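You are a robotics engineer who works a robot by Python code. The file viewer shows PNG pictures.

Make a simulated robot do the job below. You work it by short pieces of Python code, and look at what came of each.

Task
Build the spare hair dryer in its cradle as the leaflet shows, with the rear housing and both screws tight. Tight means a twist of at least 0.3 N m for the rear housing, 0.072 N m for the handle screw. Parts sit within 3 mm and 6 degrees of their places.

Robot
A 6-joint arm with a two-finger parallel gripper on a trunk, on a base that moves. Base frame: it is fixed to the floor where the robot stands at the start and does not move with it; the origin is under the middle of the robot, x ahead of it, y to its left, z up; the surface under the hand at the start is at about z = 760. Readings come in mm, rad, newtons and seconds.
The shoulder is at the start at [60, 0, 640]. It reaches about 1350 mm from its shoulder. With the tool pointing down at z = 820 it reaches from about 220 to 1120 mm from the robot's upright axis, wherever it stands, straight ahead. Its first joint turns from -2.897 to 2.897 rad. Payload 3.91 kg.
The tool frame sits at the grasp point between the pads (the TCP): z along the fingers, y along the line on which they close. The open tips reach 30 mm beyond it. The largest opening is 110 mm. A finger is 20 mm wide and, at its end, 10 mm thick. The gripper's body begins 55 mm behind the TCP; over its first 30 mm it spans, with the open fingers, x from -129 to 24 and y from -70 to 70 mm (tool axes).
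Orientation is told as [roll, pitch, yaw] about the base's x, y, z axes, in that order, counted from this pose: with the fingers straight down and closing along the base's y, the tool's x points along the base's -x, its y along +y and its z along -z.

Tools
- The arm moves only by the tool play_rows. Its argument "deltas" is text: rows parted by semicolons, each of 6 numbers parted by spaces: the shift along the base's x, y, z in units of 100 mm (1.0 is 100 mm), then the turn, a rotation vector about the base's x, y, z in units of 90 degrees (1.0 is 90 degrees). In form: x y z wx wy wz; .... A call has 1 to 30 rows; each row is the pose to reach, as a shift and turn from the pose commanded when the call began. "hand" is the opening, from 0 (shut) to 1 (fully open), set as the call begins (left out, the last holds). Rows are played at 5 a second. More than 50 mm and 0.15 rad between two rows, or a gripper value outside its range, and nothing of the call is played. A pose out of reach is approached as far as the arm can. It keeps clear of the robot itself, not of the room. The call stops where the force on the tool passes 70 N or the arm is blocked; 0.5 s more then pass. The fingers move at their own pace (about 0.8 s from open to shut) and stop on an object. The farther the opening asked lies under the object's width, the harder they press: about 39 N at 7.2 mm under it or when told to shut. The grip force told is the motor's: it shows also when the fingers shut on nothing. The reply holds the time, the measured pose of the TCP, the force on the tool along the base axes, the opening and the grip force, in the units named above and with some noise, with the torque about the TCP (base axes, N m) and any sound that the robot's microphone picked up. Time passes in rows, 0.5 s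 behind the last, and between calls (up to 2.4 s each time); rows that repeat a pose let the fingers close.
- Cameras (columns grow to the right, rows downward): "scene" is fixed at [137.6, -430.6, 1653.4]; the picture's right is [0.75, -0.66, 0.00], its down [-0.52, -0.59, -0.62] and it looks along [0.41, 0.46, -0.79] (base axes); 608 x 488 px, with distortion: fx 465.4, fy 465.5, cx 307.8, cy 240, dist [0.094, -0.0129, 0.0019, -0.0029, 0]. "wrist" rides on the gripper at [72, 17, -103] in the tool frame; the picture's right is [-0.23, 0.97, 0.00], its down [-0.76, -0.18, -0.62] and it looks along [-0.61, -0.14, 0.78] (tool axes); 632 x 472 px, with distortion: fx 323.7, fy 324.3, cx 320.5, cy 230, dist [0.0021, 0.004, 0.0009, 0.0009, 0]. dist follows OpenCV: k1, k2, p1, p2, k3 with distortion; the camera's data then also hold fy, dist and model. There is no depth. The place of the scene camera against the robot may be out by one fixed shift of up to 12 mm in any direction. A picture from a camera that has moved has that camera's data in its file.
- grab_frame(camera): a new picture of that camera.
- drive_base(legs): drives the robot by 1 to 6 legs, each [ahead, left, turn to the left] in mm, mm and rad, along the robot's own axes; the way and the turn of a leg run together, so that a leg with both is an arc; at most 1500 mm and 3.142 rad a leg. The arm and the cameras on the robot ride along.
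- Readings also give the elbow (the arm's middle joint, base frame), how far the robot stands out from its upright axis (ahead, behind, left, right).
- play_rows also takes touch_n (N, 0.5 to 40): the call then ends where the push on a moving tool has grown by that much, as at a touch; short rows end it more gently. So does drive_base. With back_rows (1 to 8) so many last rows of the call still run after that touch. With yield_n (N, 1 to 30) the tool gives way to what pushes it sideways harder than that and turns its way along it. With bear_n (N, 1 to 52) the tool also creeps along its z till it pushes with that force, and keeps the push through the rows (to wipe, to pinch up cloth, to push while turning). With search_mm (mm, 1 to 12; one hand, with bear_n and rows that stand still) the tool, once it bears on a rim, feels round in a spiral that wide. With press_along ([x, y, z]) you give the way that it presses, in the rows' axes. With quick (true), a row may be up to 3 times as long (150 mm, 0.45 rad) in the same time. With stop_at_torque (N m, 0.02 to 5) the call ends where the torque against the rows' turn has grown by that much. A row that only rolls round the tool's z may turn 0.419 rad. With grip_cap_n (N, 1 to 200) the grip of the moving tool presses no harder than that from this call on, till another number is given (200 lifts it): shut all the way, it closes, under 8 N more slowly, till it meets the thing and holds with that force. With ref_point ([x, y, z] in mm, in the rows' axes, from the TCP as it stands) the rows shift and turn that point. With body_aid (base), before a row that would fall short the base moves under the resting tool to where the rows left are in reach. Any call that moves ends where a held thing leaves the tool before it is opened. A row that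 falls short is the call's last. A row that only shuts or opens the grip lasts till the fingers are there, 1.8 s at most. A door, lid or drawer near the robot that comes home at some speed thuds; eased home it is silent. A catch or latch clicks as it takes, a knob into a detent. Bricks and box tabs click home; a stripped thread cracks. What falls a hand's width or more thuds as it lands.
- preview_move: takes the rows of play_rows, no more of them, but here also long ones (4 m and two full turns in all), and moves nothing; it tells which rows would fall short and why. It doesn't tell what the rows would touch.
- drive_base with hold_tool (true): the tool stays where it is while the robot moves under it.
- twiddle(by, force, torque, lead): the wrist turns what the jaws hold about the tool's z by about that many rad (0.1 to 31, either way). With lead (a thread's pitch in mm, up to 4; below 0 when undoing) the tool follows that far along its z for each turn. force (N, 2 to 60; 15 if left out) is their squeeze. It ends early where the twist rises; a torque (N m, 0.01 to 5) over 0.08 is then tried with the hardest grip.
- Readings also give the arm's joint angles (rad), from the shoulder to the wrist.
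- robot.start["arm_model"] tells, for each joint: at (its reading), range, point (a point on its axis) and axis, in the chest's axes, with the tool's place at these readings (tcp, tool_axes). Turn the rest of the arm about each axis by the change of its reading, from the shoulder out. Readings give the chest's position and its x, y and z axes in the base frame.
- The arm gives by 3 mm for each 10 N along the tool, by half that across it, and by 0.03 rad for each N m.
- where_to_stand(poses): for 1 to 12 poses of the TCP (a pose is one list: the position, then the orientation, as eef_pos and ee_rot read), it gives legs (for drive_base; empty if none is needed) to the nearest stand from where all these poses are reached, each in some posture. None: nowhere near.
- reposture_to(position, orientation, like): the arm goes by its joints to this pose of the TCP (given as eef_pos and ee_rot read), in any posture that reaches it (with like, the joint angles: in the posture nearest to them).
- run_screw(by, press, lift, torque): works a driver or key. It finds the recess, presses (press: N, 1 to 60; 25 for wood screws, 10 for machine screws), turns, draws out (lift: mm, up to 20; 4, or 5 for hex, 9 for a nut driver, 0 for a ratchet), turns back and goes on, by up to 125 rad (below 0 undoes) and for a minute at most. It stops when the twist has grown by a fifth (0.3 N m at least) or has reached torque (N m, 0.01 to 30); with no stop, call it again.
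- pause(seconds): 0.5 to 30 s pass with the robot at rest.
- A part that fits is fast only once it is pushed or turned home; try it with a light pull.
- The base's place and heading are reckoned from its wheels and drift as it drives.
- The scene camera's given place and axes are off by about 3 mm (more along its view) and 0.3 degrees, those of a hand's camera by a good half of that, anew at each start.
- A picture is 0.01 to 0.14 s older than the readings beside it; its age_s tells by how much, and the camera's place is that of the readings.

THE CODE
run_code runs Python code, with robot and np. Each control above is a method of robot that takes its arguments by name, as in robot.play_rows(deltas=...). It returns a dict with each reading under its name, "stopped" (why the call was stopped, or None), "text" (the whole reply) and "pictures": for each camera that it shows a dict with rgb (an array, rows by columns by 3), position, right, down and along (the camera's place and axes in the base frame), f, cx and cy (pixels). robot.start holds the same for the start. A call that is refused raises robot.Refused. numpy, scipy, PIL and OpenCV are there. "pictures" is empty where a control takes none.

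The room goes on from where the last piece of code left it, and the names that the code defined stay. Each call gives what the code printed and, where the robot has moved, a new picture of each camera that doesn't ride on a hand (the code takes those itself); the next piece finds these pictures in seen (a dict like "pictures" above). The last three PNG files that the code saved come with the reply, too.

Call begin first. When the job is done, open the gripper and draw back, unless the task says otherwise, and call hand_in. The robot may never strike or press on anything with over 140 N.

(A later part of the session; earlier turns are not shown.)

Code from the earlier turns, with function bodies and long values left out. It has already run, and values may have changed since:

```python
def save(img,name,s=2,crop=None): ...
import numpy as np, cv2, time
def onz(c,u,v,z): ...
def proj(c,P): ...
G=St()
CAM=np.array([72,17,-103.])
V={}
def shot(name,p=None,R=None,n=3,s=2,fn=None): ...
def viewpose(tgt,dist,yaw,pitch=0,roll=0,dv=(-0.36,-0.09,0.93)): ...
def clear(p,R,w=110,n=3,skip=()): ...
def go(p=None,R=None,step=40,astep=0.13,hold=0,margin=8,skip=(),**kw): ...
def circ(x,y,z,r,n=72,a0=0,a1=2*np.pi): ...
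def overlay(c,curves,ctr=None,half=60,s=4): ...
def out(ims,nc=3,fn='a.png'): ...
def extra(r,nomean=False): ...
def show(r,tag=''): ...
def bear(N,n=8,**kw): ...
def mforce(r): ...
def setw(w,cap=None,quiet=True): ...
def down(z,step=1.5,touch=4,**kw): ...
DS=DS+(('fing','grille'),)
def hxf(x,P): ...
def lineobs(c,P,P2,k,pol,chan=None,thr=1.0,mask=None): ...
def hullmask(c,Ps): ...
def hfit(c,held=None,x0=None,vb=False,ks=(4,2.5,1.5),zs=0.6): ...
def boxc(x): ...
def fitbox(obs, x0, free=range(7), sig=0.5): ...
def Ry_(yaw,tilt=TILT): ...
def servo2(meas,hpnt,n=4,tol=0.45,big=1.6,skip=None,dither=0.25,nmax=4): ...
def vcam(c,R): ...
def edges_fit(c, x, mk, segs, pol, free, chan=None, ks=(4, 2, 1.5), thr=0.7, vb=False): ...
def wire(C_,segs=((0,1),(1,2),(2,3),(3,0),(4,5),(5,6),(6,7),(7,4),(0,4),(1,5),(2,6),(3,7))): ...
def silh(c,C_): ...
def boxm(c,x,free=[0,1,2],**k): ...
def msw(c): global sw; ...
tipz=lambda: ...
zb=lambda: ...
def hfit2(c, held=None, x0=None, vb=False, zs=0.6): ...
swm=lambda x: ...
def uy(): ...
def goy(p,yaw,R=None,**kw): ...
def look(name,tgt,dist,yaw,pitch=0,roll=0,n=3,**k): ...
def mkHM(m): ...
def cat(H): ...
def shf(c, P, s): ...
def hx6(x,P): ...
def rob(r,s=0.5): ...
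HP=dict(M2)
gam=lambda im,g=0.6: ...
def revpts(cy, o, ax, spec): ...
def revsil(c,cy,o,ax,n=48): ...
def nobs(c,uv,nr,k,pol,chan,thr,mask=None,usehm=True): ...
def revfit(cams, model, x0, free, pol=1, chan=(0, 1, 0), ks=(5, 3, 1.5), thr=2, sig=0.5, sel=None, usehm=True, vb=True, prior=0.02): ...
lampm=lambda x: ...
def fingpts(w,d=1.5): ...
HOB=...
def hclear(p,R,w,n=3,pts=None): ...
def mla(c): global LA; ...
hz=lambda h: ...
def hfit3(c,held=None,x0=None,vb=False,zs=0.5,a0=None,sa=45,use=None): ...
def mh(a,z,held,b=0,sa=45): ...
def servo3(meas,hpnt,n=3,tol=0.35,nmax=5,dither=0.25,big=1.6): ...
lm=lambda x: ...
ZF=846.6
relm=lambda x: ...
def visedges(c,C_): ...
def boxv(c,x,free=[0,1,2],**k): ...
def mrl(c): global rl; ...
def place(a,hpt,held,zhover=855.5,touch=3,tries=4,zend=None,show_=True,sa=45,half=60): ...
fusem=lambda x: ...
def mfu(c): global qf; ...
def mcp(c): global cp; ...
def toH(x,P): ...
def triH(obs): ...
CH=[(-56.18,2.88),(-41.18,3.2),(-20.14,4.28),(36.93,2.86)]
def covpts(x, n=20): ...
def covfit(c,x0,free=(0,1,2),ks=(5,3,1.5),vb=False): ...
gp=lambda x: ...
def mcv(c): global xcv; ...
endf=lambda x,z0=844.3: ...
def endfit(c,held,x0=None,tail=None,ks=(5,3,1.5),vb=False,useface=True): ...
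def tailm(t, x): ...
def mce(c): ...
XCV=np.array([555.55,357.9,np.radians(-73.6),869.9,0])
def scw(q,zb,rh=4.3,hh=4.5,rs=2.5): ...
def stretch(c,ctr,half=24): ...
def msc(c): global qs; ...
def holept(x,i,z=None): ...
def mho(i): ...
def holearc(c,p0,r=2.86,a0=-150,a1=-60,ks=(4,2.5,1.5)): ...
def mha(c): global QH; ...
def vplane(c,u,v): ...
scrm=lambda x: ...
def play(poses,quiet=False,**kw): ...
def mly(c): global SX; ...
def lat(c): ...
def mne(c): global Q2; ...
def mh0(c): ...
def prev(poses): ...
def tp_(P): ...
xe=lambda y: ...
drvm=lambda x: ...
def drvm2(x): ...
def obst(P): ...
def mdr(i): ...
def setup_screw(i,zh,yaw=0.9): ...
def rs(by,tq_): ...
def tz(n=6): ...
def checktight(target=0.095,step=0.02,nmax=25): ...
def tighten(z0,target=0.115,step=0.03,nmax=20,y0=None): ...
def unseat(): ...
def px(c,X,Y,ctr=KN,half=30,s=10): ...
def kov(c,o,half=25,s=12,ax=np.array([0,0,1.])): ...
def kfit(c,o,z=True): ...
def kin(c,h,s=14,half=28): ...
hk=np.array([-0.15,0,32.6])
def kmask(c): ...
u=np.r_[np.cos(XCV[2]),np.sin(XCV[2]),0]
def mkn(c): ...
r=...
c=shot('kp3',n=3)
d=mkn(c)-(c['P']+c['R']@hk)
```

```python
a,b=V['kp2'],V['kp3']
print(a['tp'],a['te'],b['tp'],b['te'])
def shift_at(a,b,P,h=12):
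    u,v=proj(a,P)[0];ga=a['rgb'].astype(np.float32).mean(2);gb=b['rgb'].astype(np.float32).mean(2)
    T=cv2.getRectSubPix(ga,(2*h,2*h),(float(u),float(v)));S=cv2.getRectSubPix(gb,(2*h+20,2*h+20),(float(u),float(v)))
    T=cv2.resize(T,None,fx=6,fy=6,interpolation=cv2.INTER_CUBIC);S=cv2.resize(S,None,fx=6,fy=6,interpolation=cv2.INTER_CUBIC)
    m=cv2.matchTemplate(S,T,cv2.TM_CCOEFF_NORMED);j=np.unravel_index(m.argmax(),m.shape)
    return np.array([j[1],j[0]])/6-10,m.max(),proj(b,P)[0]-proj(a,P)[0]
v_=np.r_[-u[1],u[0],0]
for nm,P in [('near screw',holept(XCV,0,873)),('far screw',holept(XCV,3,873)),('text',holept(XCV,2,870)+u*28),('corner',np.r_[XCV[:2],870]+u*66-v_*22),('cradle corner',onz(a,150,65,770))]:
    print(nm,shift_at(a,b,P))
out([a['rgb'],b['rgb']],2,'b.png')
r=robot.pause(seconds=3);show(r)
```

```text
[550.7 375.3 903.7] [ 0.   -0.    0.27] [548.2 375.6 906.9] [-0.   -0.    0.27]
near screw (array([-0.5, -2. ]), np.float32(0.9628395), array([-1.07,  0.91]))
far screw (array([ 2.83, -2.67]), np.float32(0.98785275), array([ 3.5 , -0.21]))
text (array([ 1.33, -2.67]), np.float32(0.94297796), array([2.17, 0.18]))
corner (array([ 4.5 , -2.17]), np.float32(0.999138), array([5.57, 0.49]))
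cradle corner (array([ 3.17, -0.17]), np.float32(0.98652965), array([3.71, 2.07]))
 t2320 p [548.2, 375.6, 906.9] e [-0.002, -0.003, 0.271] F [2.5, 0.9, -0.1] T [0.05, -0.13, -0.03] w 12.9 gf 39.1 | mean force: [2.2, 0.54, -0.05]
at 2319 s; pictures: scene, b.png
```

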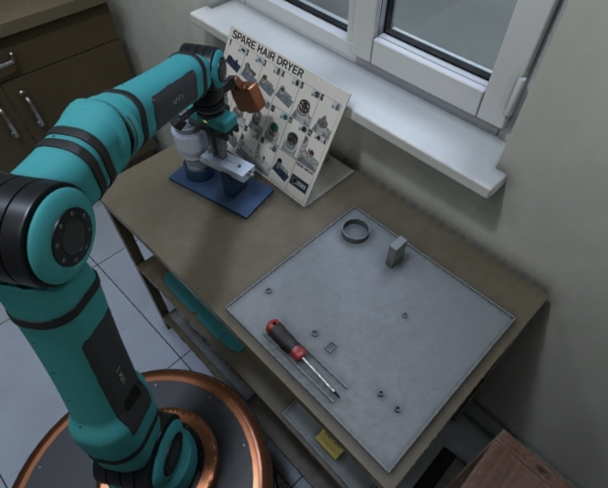

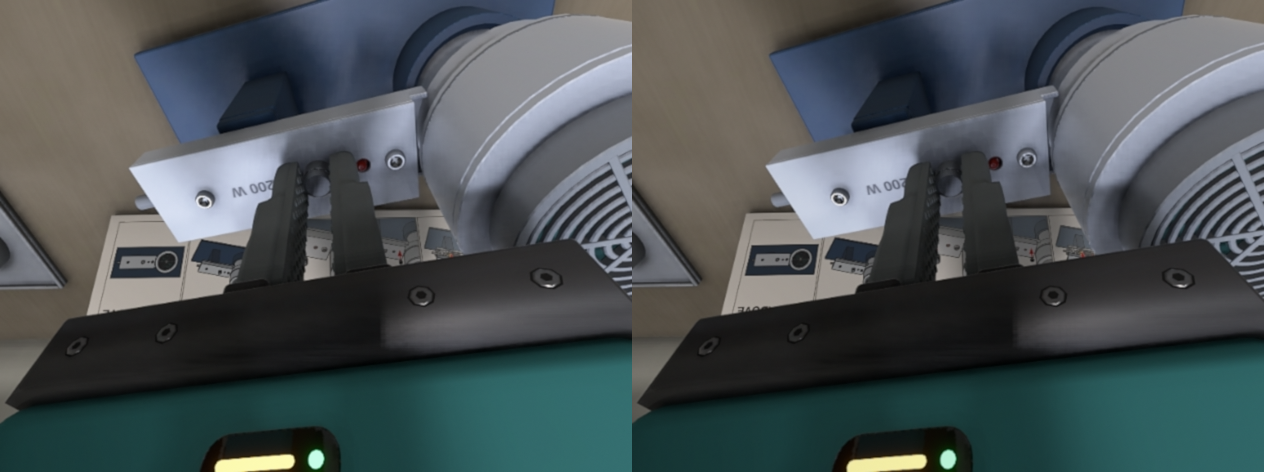

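```python
ims=[]
for k in ['s1','s5','s7','s11','s12','s13']:
    c=V[k];P=holept(XCV,2,860)
    ims.append(gam(overlay(c,[[P]],ctr=P,half=65,s=4.5)))
out(ims,3)
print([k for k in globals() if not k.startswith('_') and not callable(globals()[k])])
```

```text
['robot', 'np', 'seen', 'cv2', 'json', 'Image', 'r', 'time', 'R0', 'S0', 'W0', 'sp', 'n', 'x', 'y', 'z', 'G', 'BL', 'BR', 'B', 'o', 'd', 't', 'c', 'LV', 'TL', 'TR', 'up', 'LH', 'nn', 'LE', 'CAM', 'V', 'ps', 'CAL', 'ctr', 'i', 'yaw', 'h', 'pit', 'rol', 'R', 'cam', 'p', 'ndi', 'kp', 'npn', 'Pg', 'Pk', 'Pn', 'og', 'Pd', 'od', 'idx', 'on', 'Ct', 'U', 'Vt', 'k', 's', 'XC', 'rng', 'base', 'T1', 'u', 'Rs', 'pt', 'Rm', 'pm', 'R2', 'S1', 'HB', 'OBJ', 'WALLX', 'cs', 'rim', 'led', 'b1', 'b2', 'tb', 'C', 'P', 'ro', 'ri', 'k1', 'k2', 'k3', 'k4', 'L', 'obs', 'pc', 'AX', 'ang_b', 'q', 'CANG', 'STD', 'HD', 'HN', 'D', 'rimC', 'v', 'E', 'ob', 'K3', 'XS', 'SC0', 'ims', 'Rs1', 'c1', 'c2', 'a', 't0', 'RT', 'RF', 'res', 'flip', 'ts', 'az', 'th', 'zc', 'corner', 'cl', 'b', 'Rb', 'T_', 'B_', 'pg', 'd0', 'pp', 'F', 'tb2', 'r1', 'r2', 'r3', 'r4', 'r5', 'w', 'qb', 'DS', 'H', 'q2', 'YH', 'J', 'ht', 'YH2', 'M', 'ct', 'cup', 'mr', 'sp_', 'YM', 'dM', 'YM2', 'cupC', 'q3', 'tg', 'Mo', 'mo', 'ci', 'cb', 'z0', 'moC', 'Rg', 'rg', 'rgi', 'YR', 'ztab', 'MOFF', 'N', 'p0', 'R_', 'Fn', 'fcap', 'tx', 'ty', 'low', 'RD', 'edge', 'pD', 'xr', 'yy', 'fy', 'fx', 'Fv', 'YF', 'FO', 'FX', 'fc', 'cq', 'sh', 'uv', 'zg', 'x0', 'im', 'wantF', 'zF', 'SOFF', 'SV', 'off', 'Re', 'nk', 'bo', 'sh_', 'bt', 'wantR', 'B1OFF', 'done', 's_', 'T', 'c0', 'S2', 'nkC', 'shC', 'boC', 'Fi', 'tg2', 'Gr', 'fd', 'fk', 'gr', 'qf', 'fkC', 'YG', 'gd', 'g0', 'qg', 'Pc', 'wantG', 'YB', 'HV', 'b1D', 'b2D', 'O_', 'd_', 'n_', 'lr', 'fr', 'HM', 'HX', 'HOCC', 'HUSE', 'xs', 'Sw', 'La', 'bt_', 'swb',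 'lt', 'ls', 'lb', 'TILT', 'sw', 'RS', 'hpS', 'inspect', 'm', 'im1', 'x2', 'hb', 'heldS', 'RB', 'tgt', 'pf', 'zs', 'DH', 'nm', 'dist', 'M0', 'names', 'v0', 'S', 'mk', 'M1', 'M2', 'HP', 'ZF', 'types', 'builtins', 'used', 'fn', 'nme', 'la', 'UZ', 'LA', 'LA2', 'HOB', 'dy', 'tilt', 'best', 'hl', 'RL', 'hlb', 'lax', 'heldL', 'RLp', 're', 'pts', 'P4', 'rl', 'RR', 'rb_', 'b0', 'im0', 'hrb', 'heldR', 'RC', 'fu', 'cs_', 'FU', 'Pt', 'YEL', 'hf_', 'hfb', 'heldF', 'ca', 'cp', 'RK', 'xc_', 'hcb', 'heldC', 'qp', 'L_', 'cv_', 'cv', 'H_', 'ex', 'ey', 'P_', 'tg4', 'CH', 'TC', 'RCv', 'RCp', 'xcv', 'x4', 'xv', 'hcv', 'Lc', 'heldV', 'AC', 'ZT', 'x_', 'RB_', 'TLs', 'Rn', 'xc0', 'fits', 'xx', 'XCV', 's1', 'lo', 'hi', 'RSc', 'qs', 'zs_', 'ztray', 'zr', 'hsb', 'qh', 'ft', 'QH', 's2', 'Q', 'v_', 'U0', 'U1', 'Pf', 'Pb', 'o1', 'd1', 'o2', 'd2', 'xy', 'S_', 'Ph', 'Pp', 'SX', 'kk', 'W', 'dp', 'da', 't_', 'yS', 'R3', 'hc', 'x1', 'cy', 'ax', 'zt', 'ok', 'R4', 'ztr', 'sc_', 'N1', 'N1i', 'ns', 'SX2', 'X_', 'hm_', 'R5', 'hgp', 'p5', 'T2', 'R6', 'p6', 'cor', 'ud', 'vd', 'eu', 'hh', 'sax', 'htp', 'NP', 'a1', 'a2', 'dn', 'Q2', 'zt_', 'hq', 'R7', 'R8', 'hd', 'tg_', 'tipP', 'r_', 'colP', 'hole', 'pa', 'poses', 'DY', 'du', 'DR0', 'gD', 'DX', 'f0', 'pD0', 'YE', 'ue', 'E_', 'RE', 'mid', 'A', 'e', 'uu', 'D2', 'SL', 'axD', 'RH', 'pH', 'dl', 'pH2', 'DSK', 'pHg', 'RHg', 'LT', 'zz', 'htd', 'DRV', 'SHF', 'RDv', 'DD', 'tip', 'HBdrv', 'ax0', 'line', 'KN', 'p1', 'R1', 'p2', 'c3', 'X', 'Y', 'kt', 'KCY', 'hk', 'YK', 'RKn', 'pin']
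at 2319 s; pictures: a.png
```

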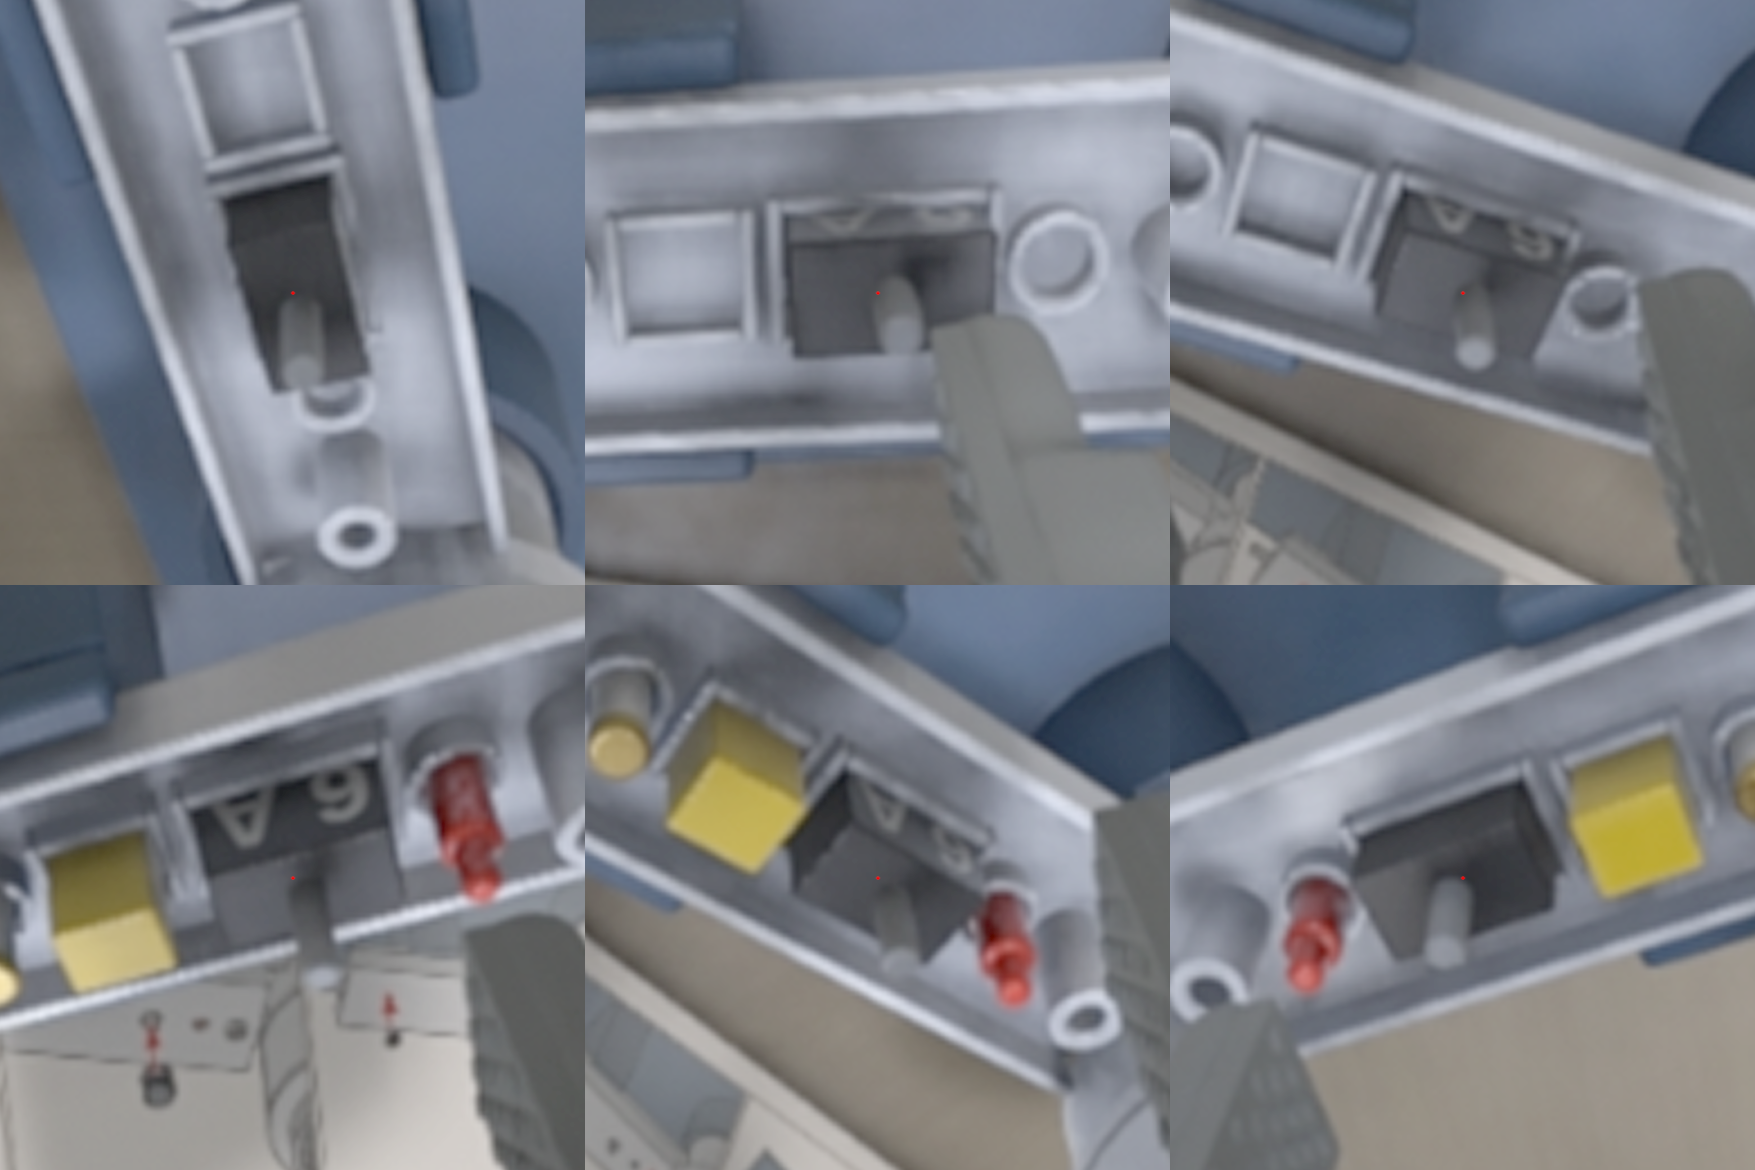

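```python
print(HP,ZF,HOB if len(str(HOB))<600 else '')
G.loadok=True
for i in range(8):
    go(G.p+[0.3 if i==0 else 0,0,0.5],margin=None,hold=1,quiet=True)
    r=robot.pause(seconds=1.2);G.last=r;F=mforce(r)
    print(i,'cmd z %.2f'%G.p[2],r['eef_pos'],F,r['torque'],extra(r,True))
    if F[2]<-0.9 or r['eef_pos'][2]>909.4: break
G.loadok=False
c=shot('kp4',n=3)
a,b=V['kp2'],V['kp4']
for nm,P in [('near screw',holept(XCV,0,873)),('far screw',holept(XCV,3,873)),('corner',np.r_[XCV[:2],870]+u*66-v_*22),('cradle corner',onz(a,150,65,770))]:
    print(nm,shift_at(a,b,P))
out([kin(c,hk,s=8,half=45)],1)
```

```text
{'ab1': np.float64(53.38071510590503), 'ab2': np.float64(146.64800012488638), 'rb': np.float64(3.8669641497104563), 'zb': np.float64(866.6548023115732), 'al': np.float64(67.99956602877428), 'rl': np.float64(5.44001322199315), 'af': np.float64(131.3844992346709), 'rf': np.float64(5.43127089809826), 'zf': np.float64(852.063698855407), 'ls': np.float64(13.426672402690812), 'ws': np.float64(8.519389099702297), 'ac': np.float64(114.40055284495413), 'lc': np.float64(8.313236874452741), 'wc': np.float64(7.3346633743252205), 'ar': np.float64(162.48923899406392), 'lr': np.float64(6.263247485988456), 'wr': np.float64(9.312797178688848), 'w': np.float64(19.82453829027803), 'zw': np.float64(855.1171294840881), 'ae': np.float64(171.1140953655175), 'as': np.float64(89.29213798867244)} 846.6 {'b1': ('c', 53.4, 5.3, 866.7), 'b2': ('c', 146.65, 5.3, 866.7), 'pin': ('c', 89.3, 3.2, 877.5), 'sw': ('b', [76.8, -7.5, 840], [101.8, 7.5, 863]), 'wl': ('b', [40, 18.7, 840], [172, 21, 855.2]), 'wr': ('b', [40, -21, 840], [172, -18.7, 855.2]), 'we': ('b', [170, -21, 840], [172.5, 21, 855.2]), 'barrel': ('c', 0, 42.5, 925), 'lamp': ('c', 68, 4.2, 871), 'rel': ('b', [157, -8.5, 840], [190, 8.5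, 865]), 'fuse': ('c', 131.4, 4.3, 864.5), 'cap': ('b', [107, -6.5, 840], [122, 6.5, 865])}
0 cmd z 907.45 [549.5, 376.1, 906.9] [ 0.69  0.31 -0.23] [0.03, -0.02, -0.02] []
1 cmd z 907.95 [549.5, 376.1, 906.9] [ 0.76  0.3  -0.36] [-0.01, -0.05, 0.0] []
2 cmd z 908.45 [549.7, 376.2, 907.4] [ 0.2   0.01 -0.15] [0.04, 0.0, 0.04] []
3 cmd z 908.95 [550.3, 374.5, 906.9] [ 0.07  0.   -0.6 ] [0.01, 0.04, -0.03] []
4 cmd z 909.45 [550.5, 374.4, 907.8] [ 0.29  0.97 -2.22] [0.0, -0.01, 0.01] []
near screw (array([ 1. , -6.5]), np.float32(0.9479334), array([ 1.19, -3.83]))
far screw (array([ 4.5 , -5.83]), np.float32(0.98399997), array([ 6.31, -4.57]))
corner (array([ 6.17, -5.33]), np.float32(0.9990675), array([ 8.83, -3.94]))
cradle corner (array([ 5.17, -2.33]), np.float32(0.9882479), array([ 6.03, -0.34]))
at 2328 s; pictures: scene, a.png
```

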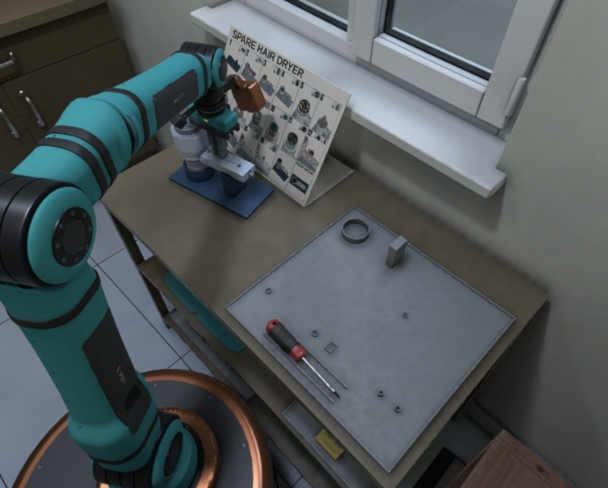

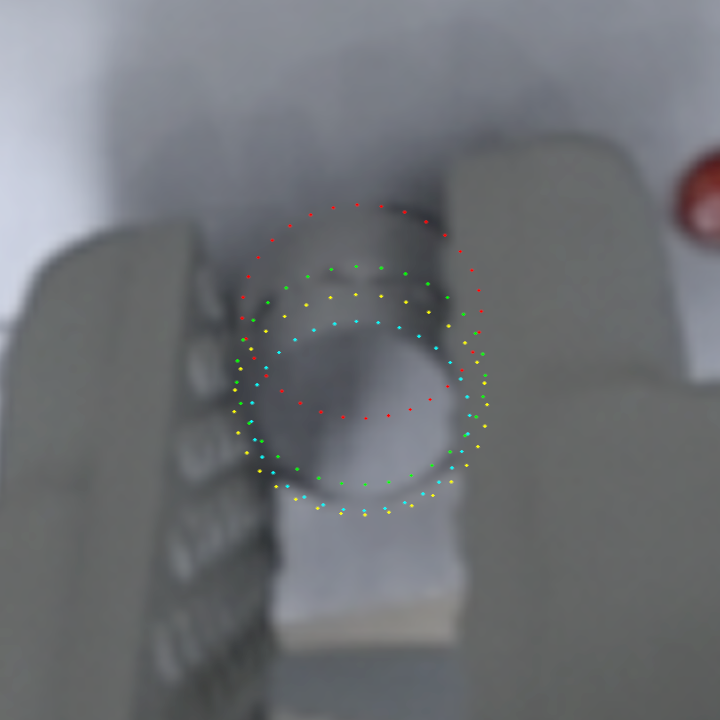

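```python
G.loadok=True
r=go(np.r_[550.6,375.3,903.0],step=0.8,touch_n=4,margin=None)
r=bear(5,n=12,quiet=True);r2=robot.pause(seconds=0.8);G.last=r2
print(r2['eef_pos'],'bottom z %.1f'%(r2['eef_pos'][2]-32.6),mforce(r2),extra(r,True))
G.loadok=False
c=shot('kp5',n=3)
a,b=V['kp2'],V['kp5']
for nm,P in [('near screw',holept(XCV,0,873)),('far screw',holept(XCV,3,873)),('corner',np.r_[XCV[:2],870]+u*66-v_*22),('cradle corner',onz(a,150,65,770))]:
    print(nm,shift_at(a,b,P))
```

```text
t2330 p [548.8, 373.9, 904.0] e [0.001, -0.004, 0.27] F [1.4, 1.6, 3.3] T [0.05, -0.06, -0.01] w 12.9 gf 39.2 | 
[548.8, 373.5, 903.9] bottom z 871.3 [1.66 1.43 5.65] []
near screw (array([ 1.33, -0.33]), np.float32(0.9469247), array([1.98, 2.17]))
far screw (array([ 1.83, -0.5 ]), np.float32(0.99174815), array([3.25, 1.77]))
corner (array([ 2.17, -0.33]), np.float32(0.9992635), array([3.95, 2.12]))
cradle corner (array([ 2.  , -0.33]), np.float32(0.9904878), array([2.5 , 1.98]))
at 2333 s; pictures: scene
```

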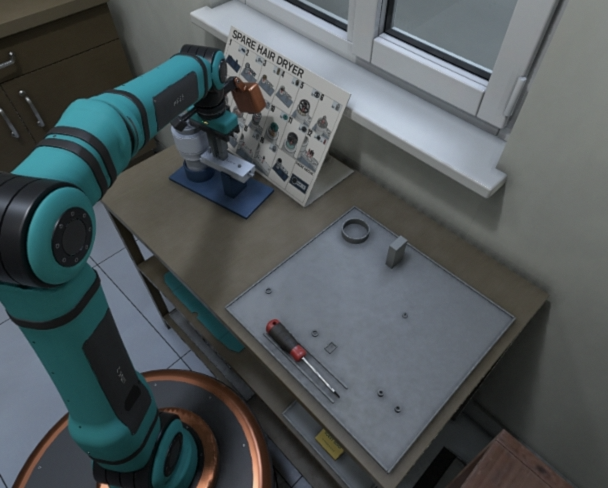

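```python
go(G.p+[0.5,0.5,1.2],margin=None,hold=1)
r=setw(21);show(r)
go(G.p+[0,0,14],step=3,margin=None,hold=1)
go(G.p+[0,0,25],step=10,skip=DS,hold=2,quiet=True)
setw(60)
c=shot('kp6',n=4);save(c['rgb'],'b.png',2)
ko=holept(XCV,2,871.0)+0.75*u
out([kov(c,ko,half=30,s=12)],1)
```

```text
t2334 p [548.9, 373.9, 904.0] e [-0.002, -0.003, 0.27] F [0.7, -0.8, 3.4] T [-0.01, -0.07, -0.02] w 12.9 gf 39.0 | 
 t2335 p [550.2, 375.3, 902.1] e [-0.002, -0.001, 0.271] F [-0.8, 0.0, -0.2] T [0.02, -0.02, 0.0] w 20.6 gf 0.0 | mean force: [0.23, -0.22, 0.39]
 t2336 p [548.0, 375.5, 915.7] e [-0.002, -0.001, 0.271] F [0.3, -0.5, -0.8] T [0.02, 0.01, -0.01] w 20.6 gf 0.1 |
at 2338 s; pictures: scene, b.png, a.png
```

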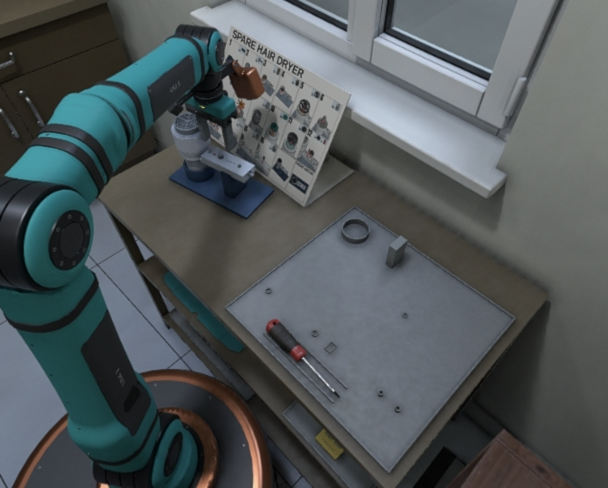

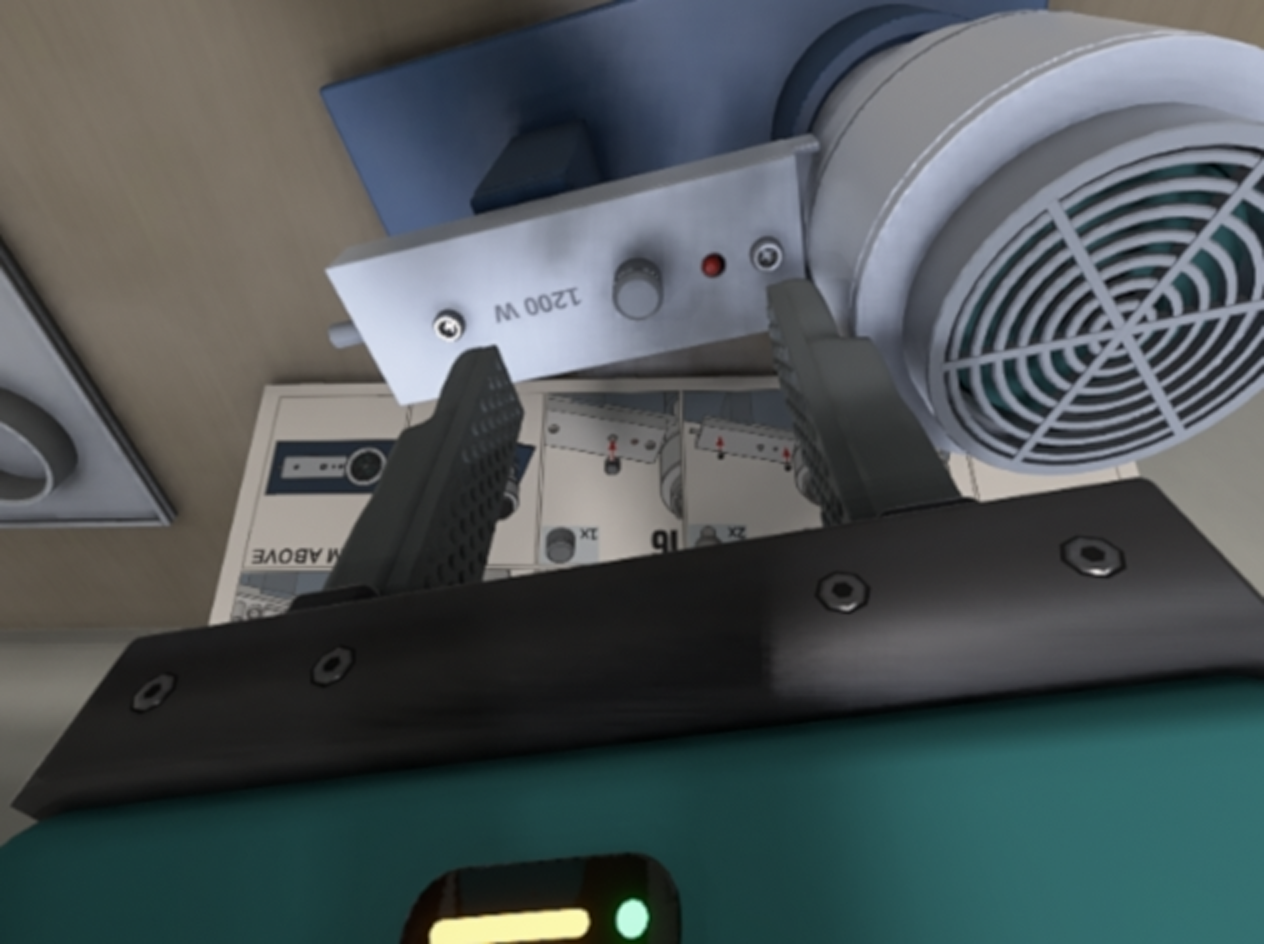

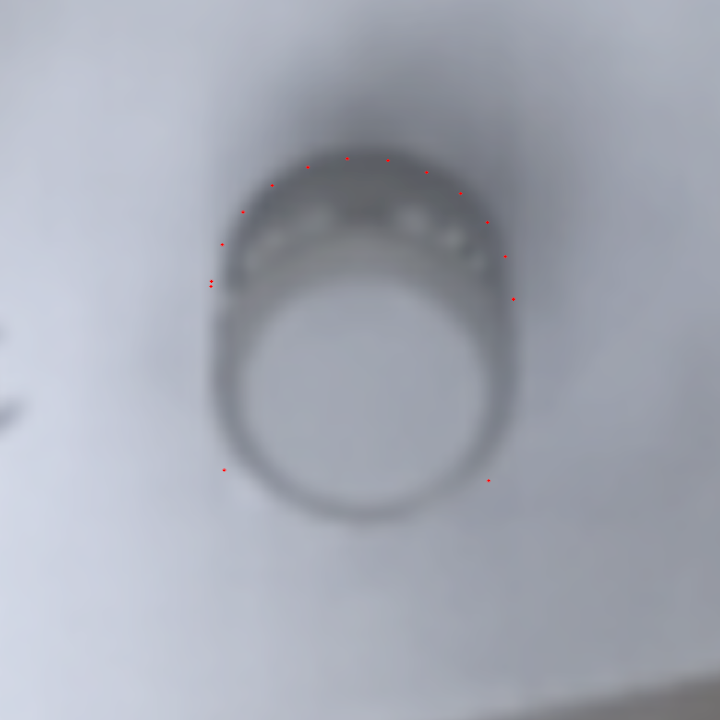

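```python
print(G.last['wrist_force'],clear(G.p,G.R,60))
setw(30)
go(G.p+[0,0,40],step=15,skip=DS,quiet=True)
setw(80)
tgt=holept(XCV,2,868)
go([480,340,1000],Ry_(0.27,0.3),step=25,quiet=True)
p,R=viewpose(tgt,190,0.27,-0.95);print(p,clear(p,R,80),p+R@CAM,prev([(p,R)]))
```

```text
[-0.2, 0.0, -0.7] [(8.0, 'fing', 'dryer'), (11.5, 'fing', 'grille'), (34.2, 'fing', 'hand1')]
[495.36 360.47 913.74] [(5.5, 'fing', 'dryer'), (14.1, 'fing', 'grille'), (15.1, 'fing', 'hand4')] [369.72 343.34 915.08] every row is in reach
at 2343 s; pictures: scene
```

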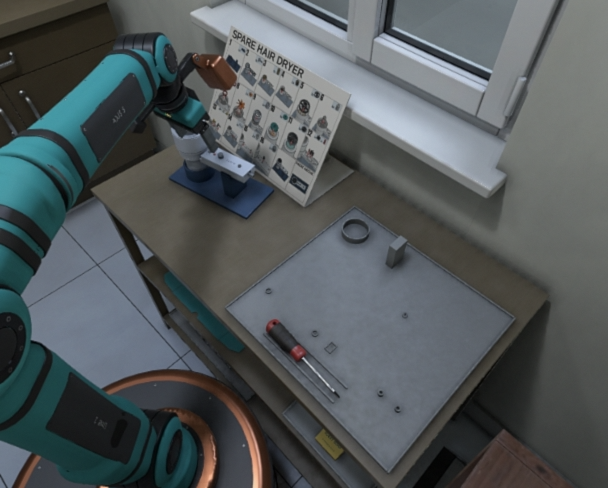

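```python
p,R=viewpose(tgt,232,0.27,-1.05);print(p,clear(p,R,80),p+R@CAM,prev([(p,R)]))
go(p+[-10,0,50],R,step=20,astep=0.1,quiet=True,margin=15)
go(p,R,step=15,hold=2,quiet=True,margin=15)
c=shot('fin0',n=5)
im=np.ascontiguousarray(c['rgb'][0:300,130:560][::-1,::-1]);save(im,'b.png',3.5)
print(G.last['wrist_force'])
```

```text
[450.38 351.94 914.07] [(37.8, 'fing', 'dryer'), (46.4, 'fing', 'grille'), (53.4, 'fing', 'hand4')] [325.21 334.94 902.86] every row is in reach
[-0.4, 0.8, -0.2]
at 2348 s; pictures: scene, b.png
```

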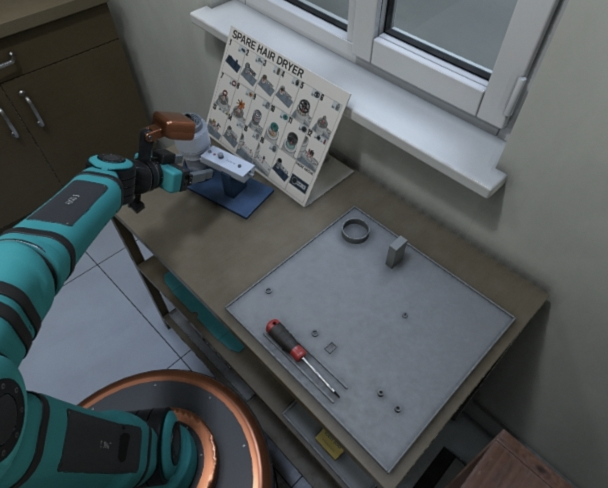

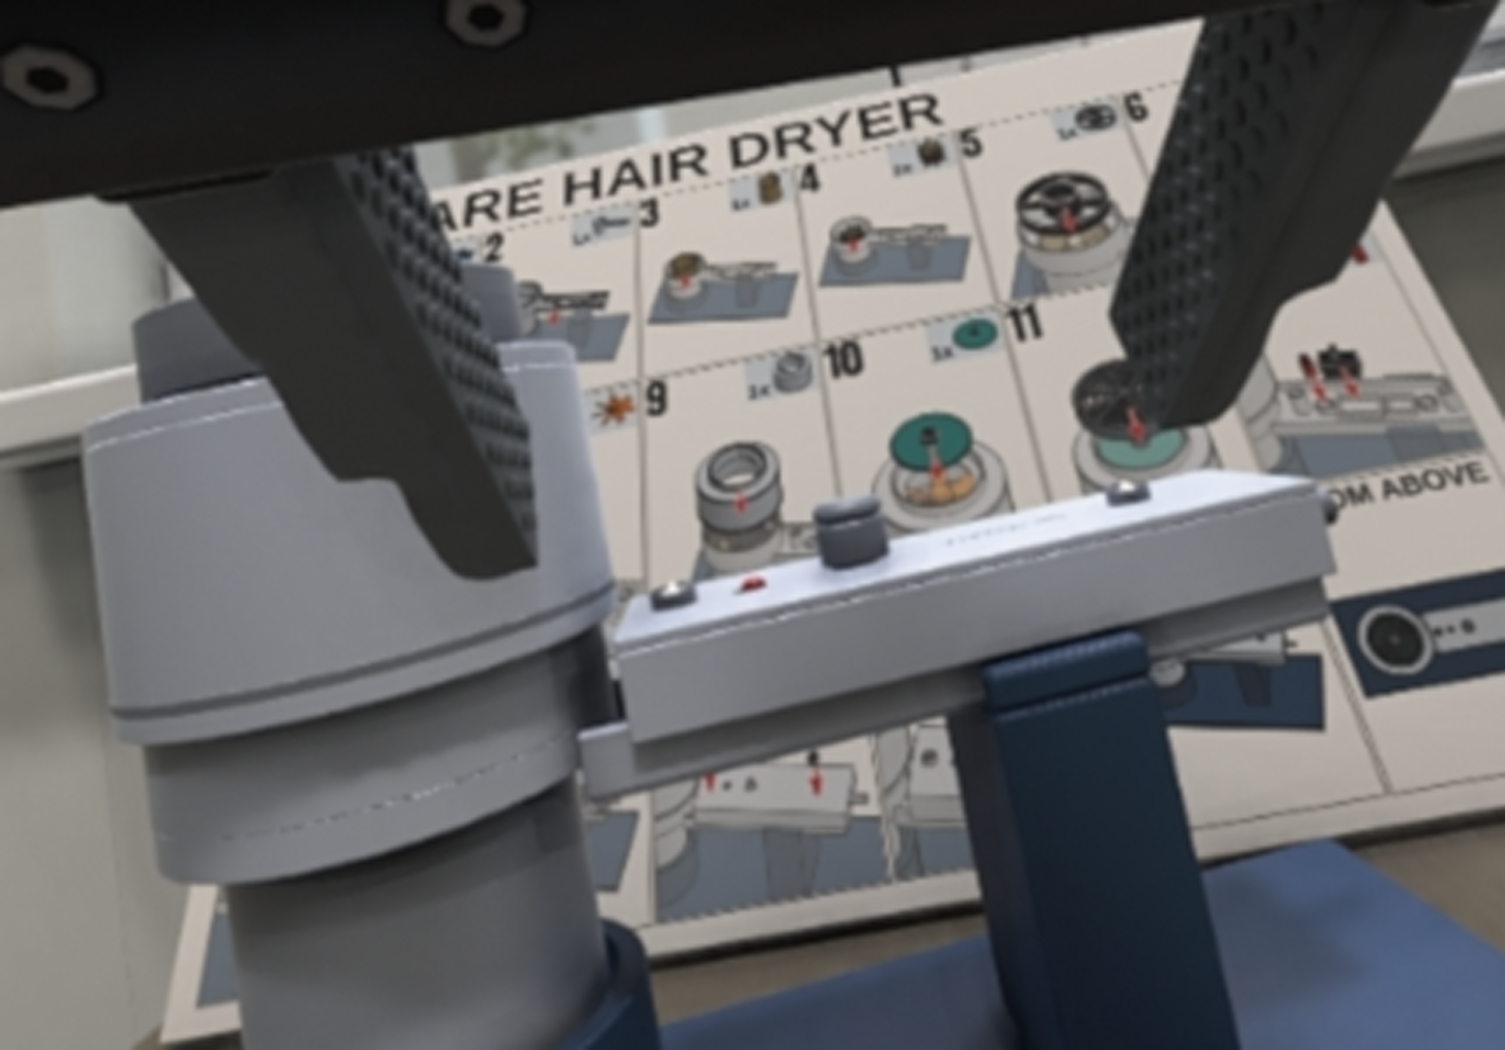

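```python
p,R=viewpose(np.array([545,400,860.]),330,0.27,-0.6,dv=(-0.2,-0.05,0.98));print(p,clear(p,R,80))
go(G.p+[-30,-10,60],step=25,quiet=True,margin=15)
go(p,R,step=25,astep=0.1,hold=2,quiet=True,margin=15)
c=shot('fin1',n=4)
save(np.ascontiguousarray(c['rgb'][0:300,60:600][::-1,::-1]),'b.png',3)
go([400,120,1000],Ry_(0,0),step=30,astep=0.1,hold=2,margin=15,hand=1.0)
r=robot.pause(seconds=1);show(r)
s0=robot.start['pictures']['scene']['rgb'];s1_=robot.grab_frame(camera='scene')['pictures']['scene']['rgb']
out([cv2.resize(i_,None,fx=1.6,fy=1.6,interpolation=cv2.INTER_CUBIC) for i_ in (s0,s1_)],2)
```

```text
[ 430.3   367.71 1044.96] [(106.5, 'fing', 'grille'), (112.2, 'fing', 'dryer'), (159.1, 'fing', 'hand3')]
 t2353 p [400.6, 118.2, 999.2] e [0.002, -0.002, -0.001] F [0.2, -0.2, 0.6] T [0.01, 0.0, 0.01] w 109.5 gf 0.1 | mean force: [-0.03, -1.18, -0.34]
 t2354 p [400.4, 118.8, 998.9] e [0.001, -0.002, -0.001] F [0.3, -0.4, 0.6] T [0.01, -0.02, 0.01] w 109.5 gf 0.1 | mean force: [0.11, -0.01, 0.06]
at 2354 s; pictures: scene, b.png, a.png
```

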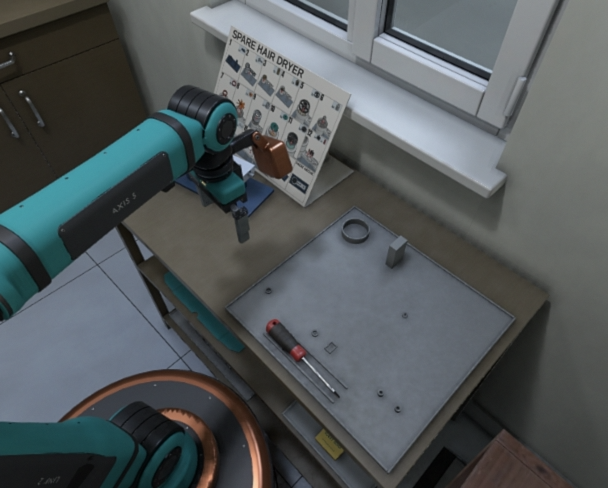

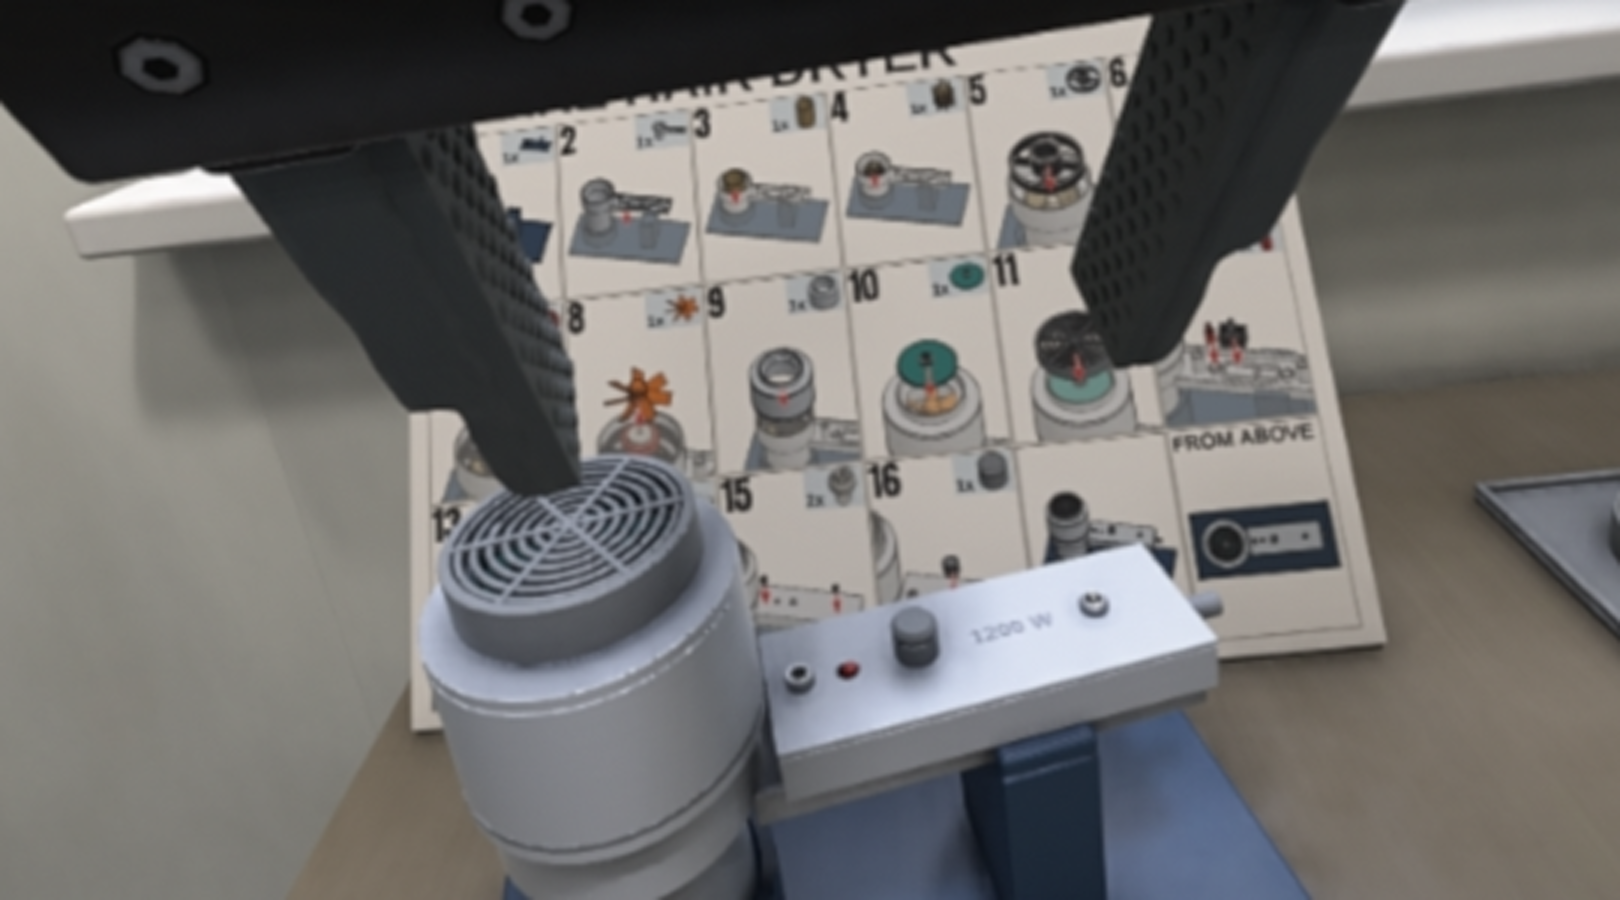

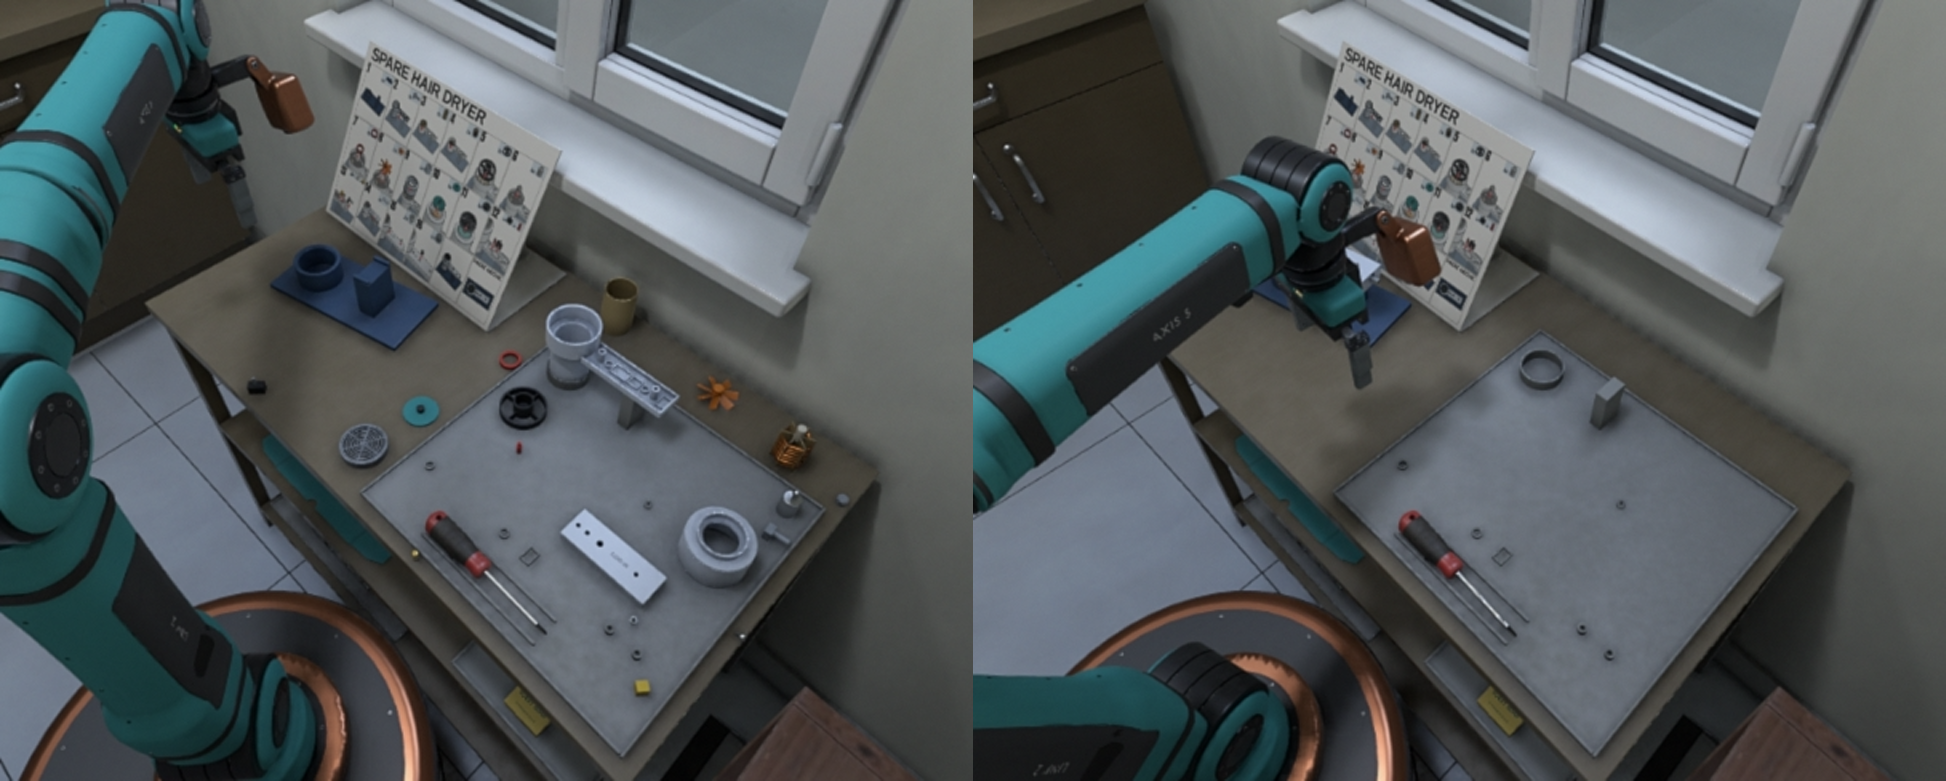

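```python
go([420,-60,1020],Ry_(-0.3,0),step=30,hold=2,margin=15)
r=robot.pause(seconds=2);show(r)
s1_=robot.grab_frame(camera='scene')['pictures']['scene']['rgb']
save(s1_,'a.png',5,crop=(140,80,340,240))
```

```text
t2356 p [420.0, -59.5, 1018.5] e [0.006, 0.0, -0.303] F [0.6, 0.3, 0.5] T [0.01, 0.0, 0.0] w 109.5 gf 0.0 | mean force: [-0.08, -1.14, 0.33]
 t2358 p [420.1, -59.5, 1018.4] e [0.005, 0.0, -0.303] F [-0.4, 0.2, 0.0] T [0.01, -0.01, -0.01] w 109.5 gf 0.1 | mean force: [-0.11, 0.0, -0.1]
at 2358 s; pictures: scene, a.png
```

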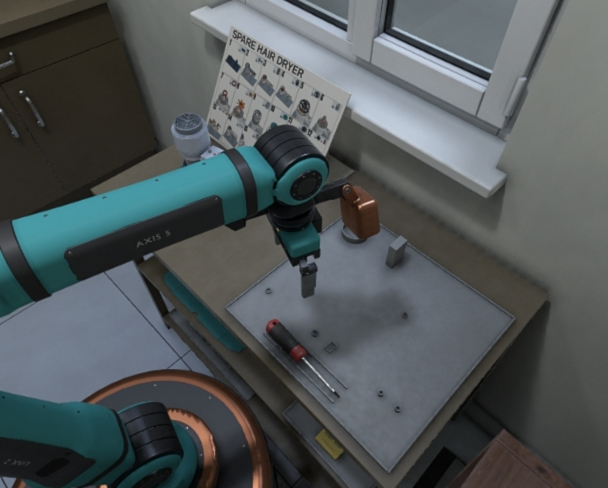

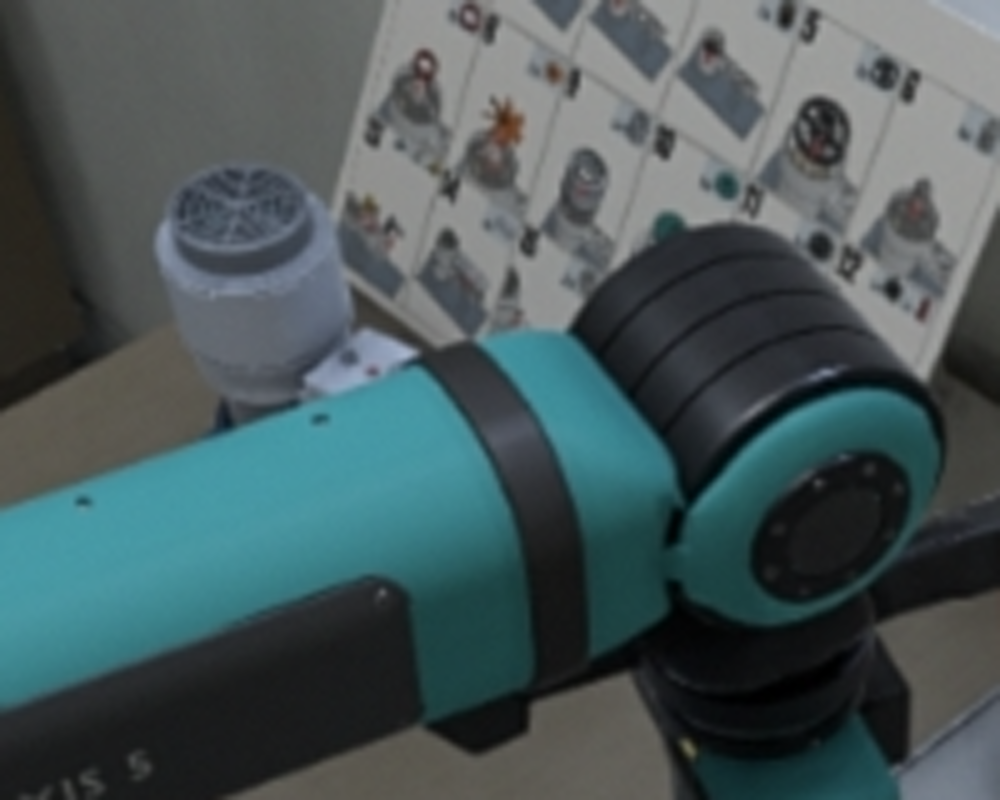

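Request:
hand_in()

```text
Handed in.
```

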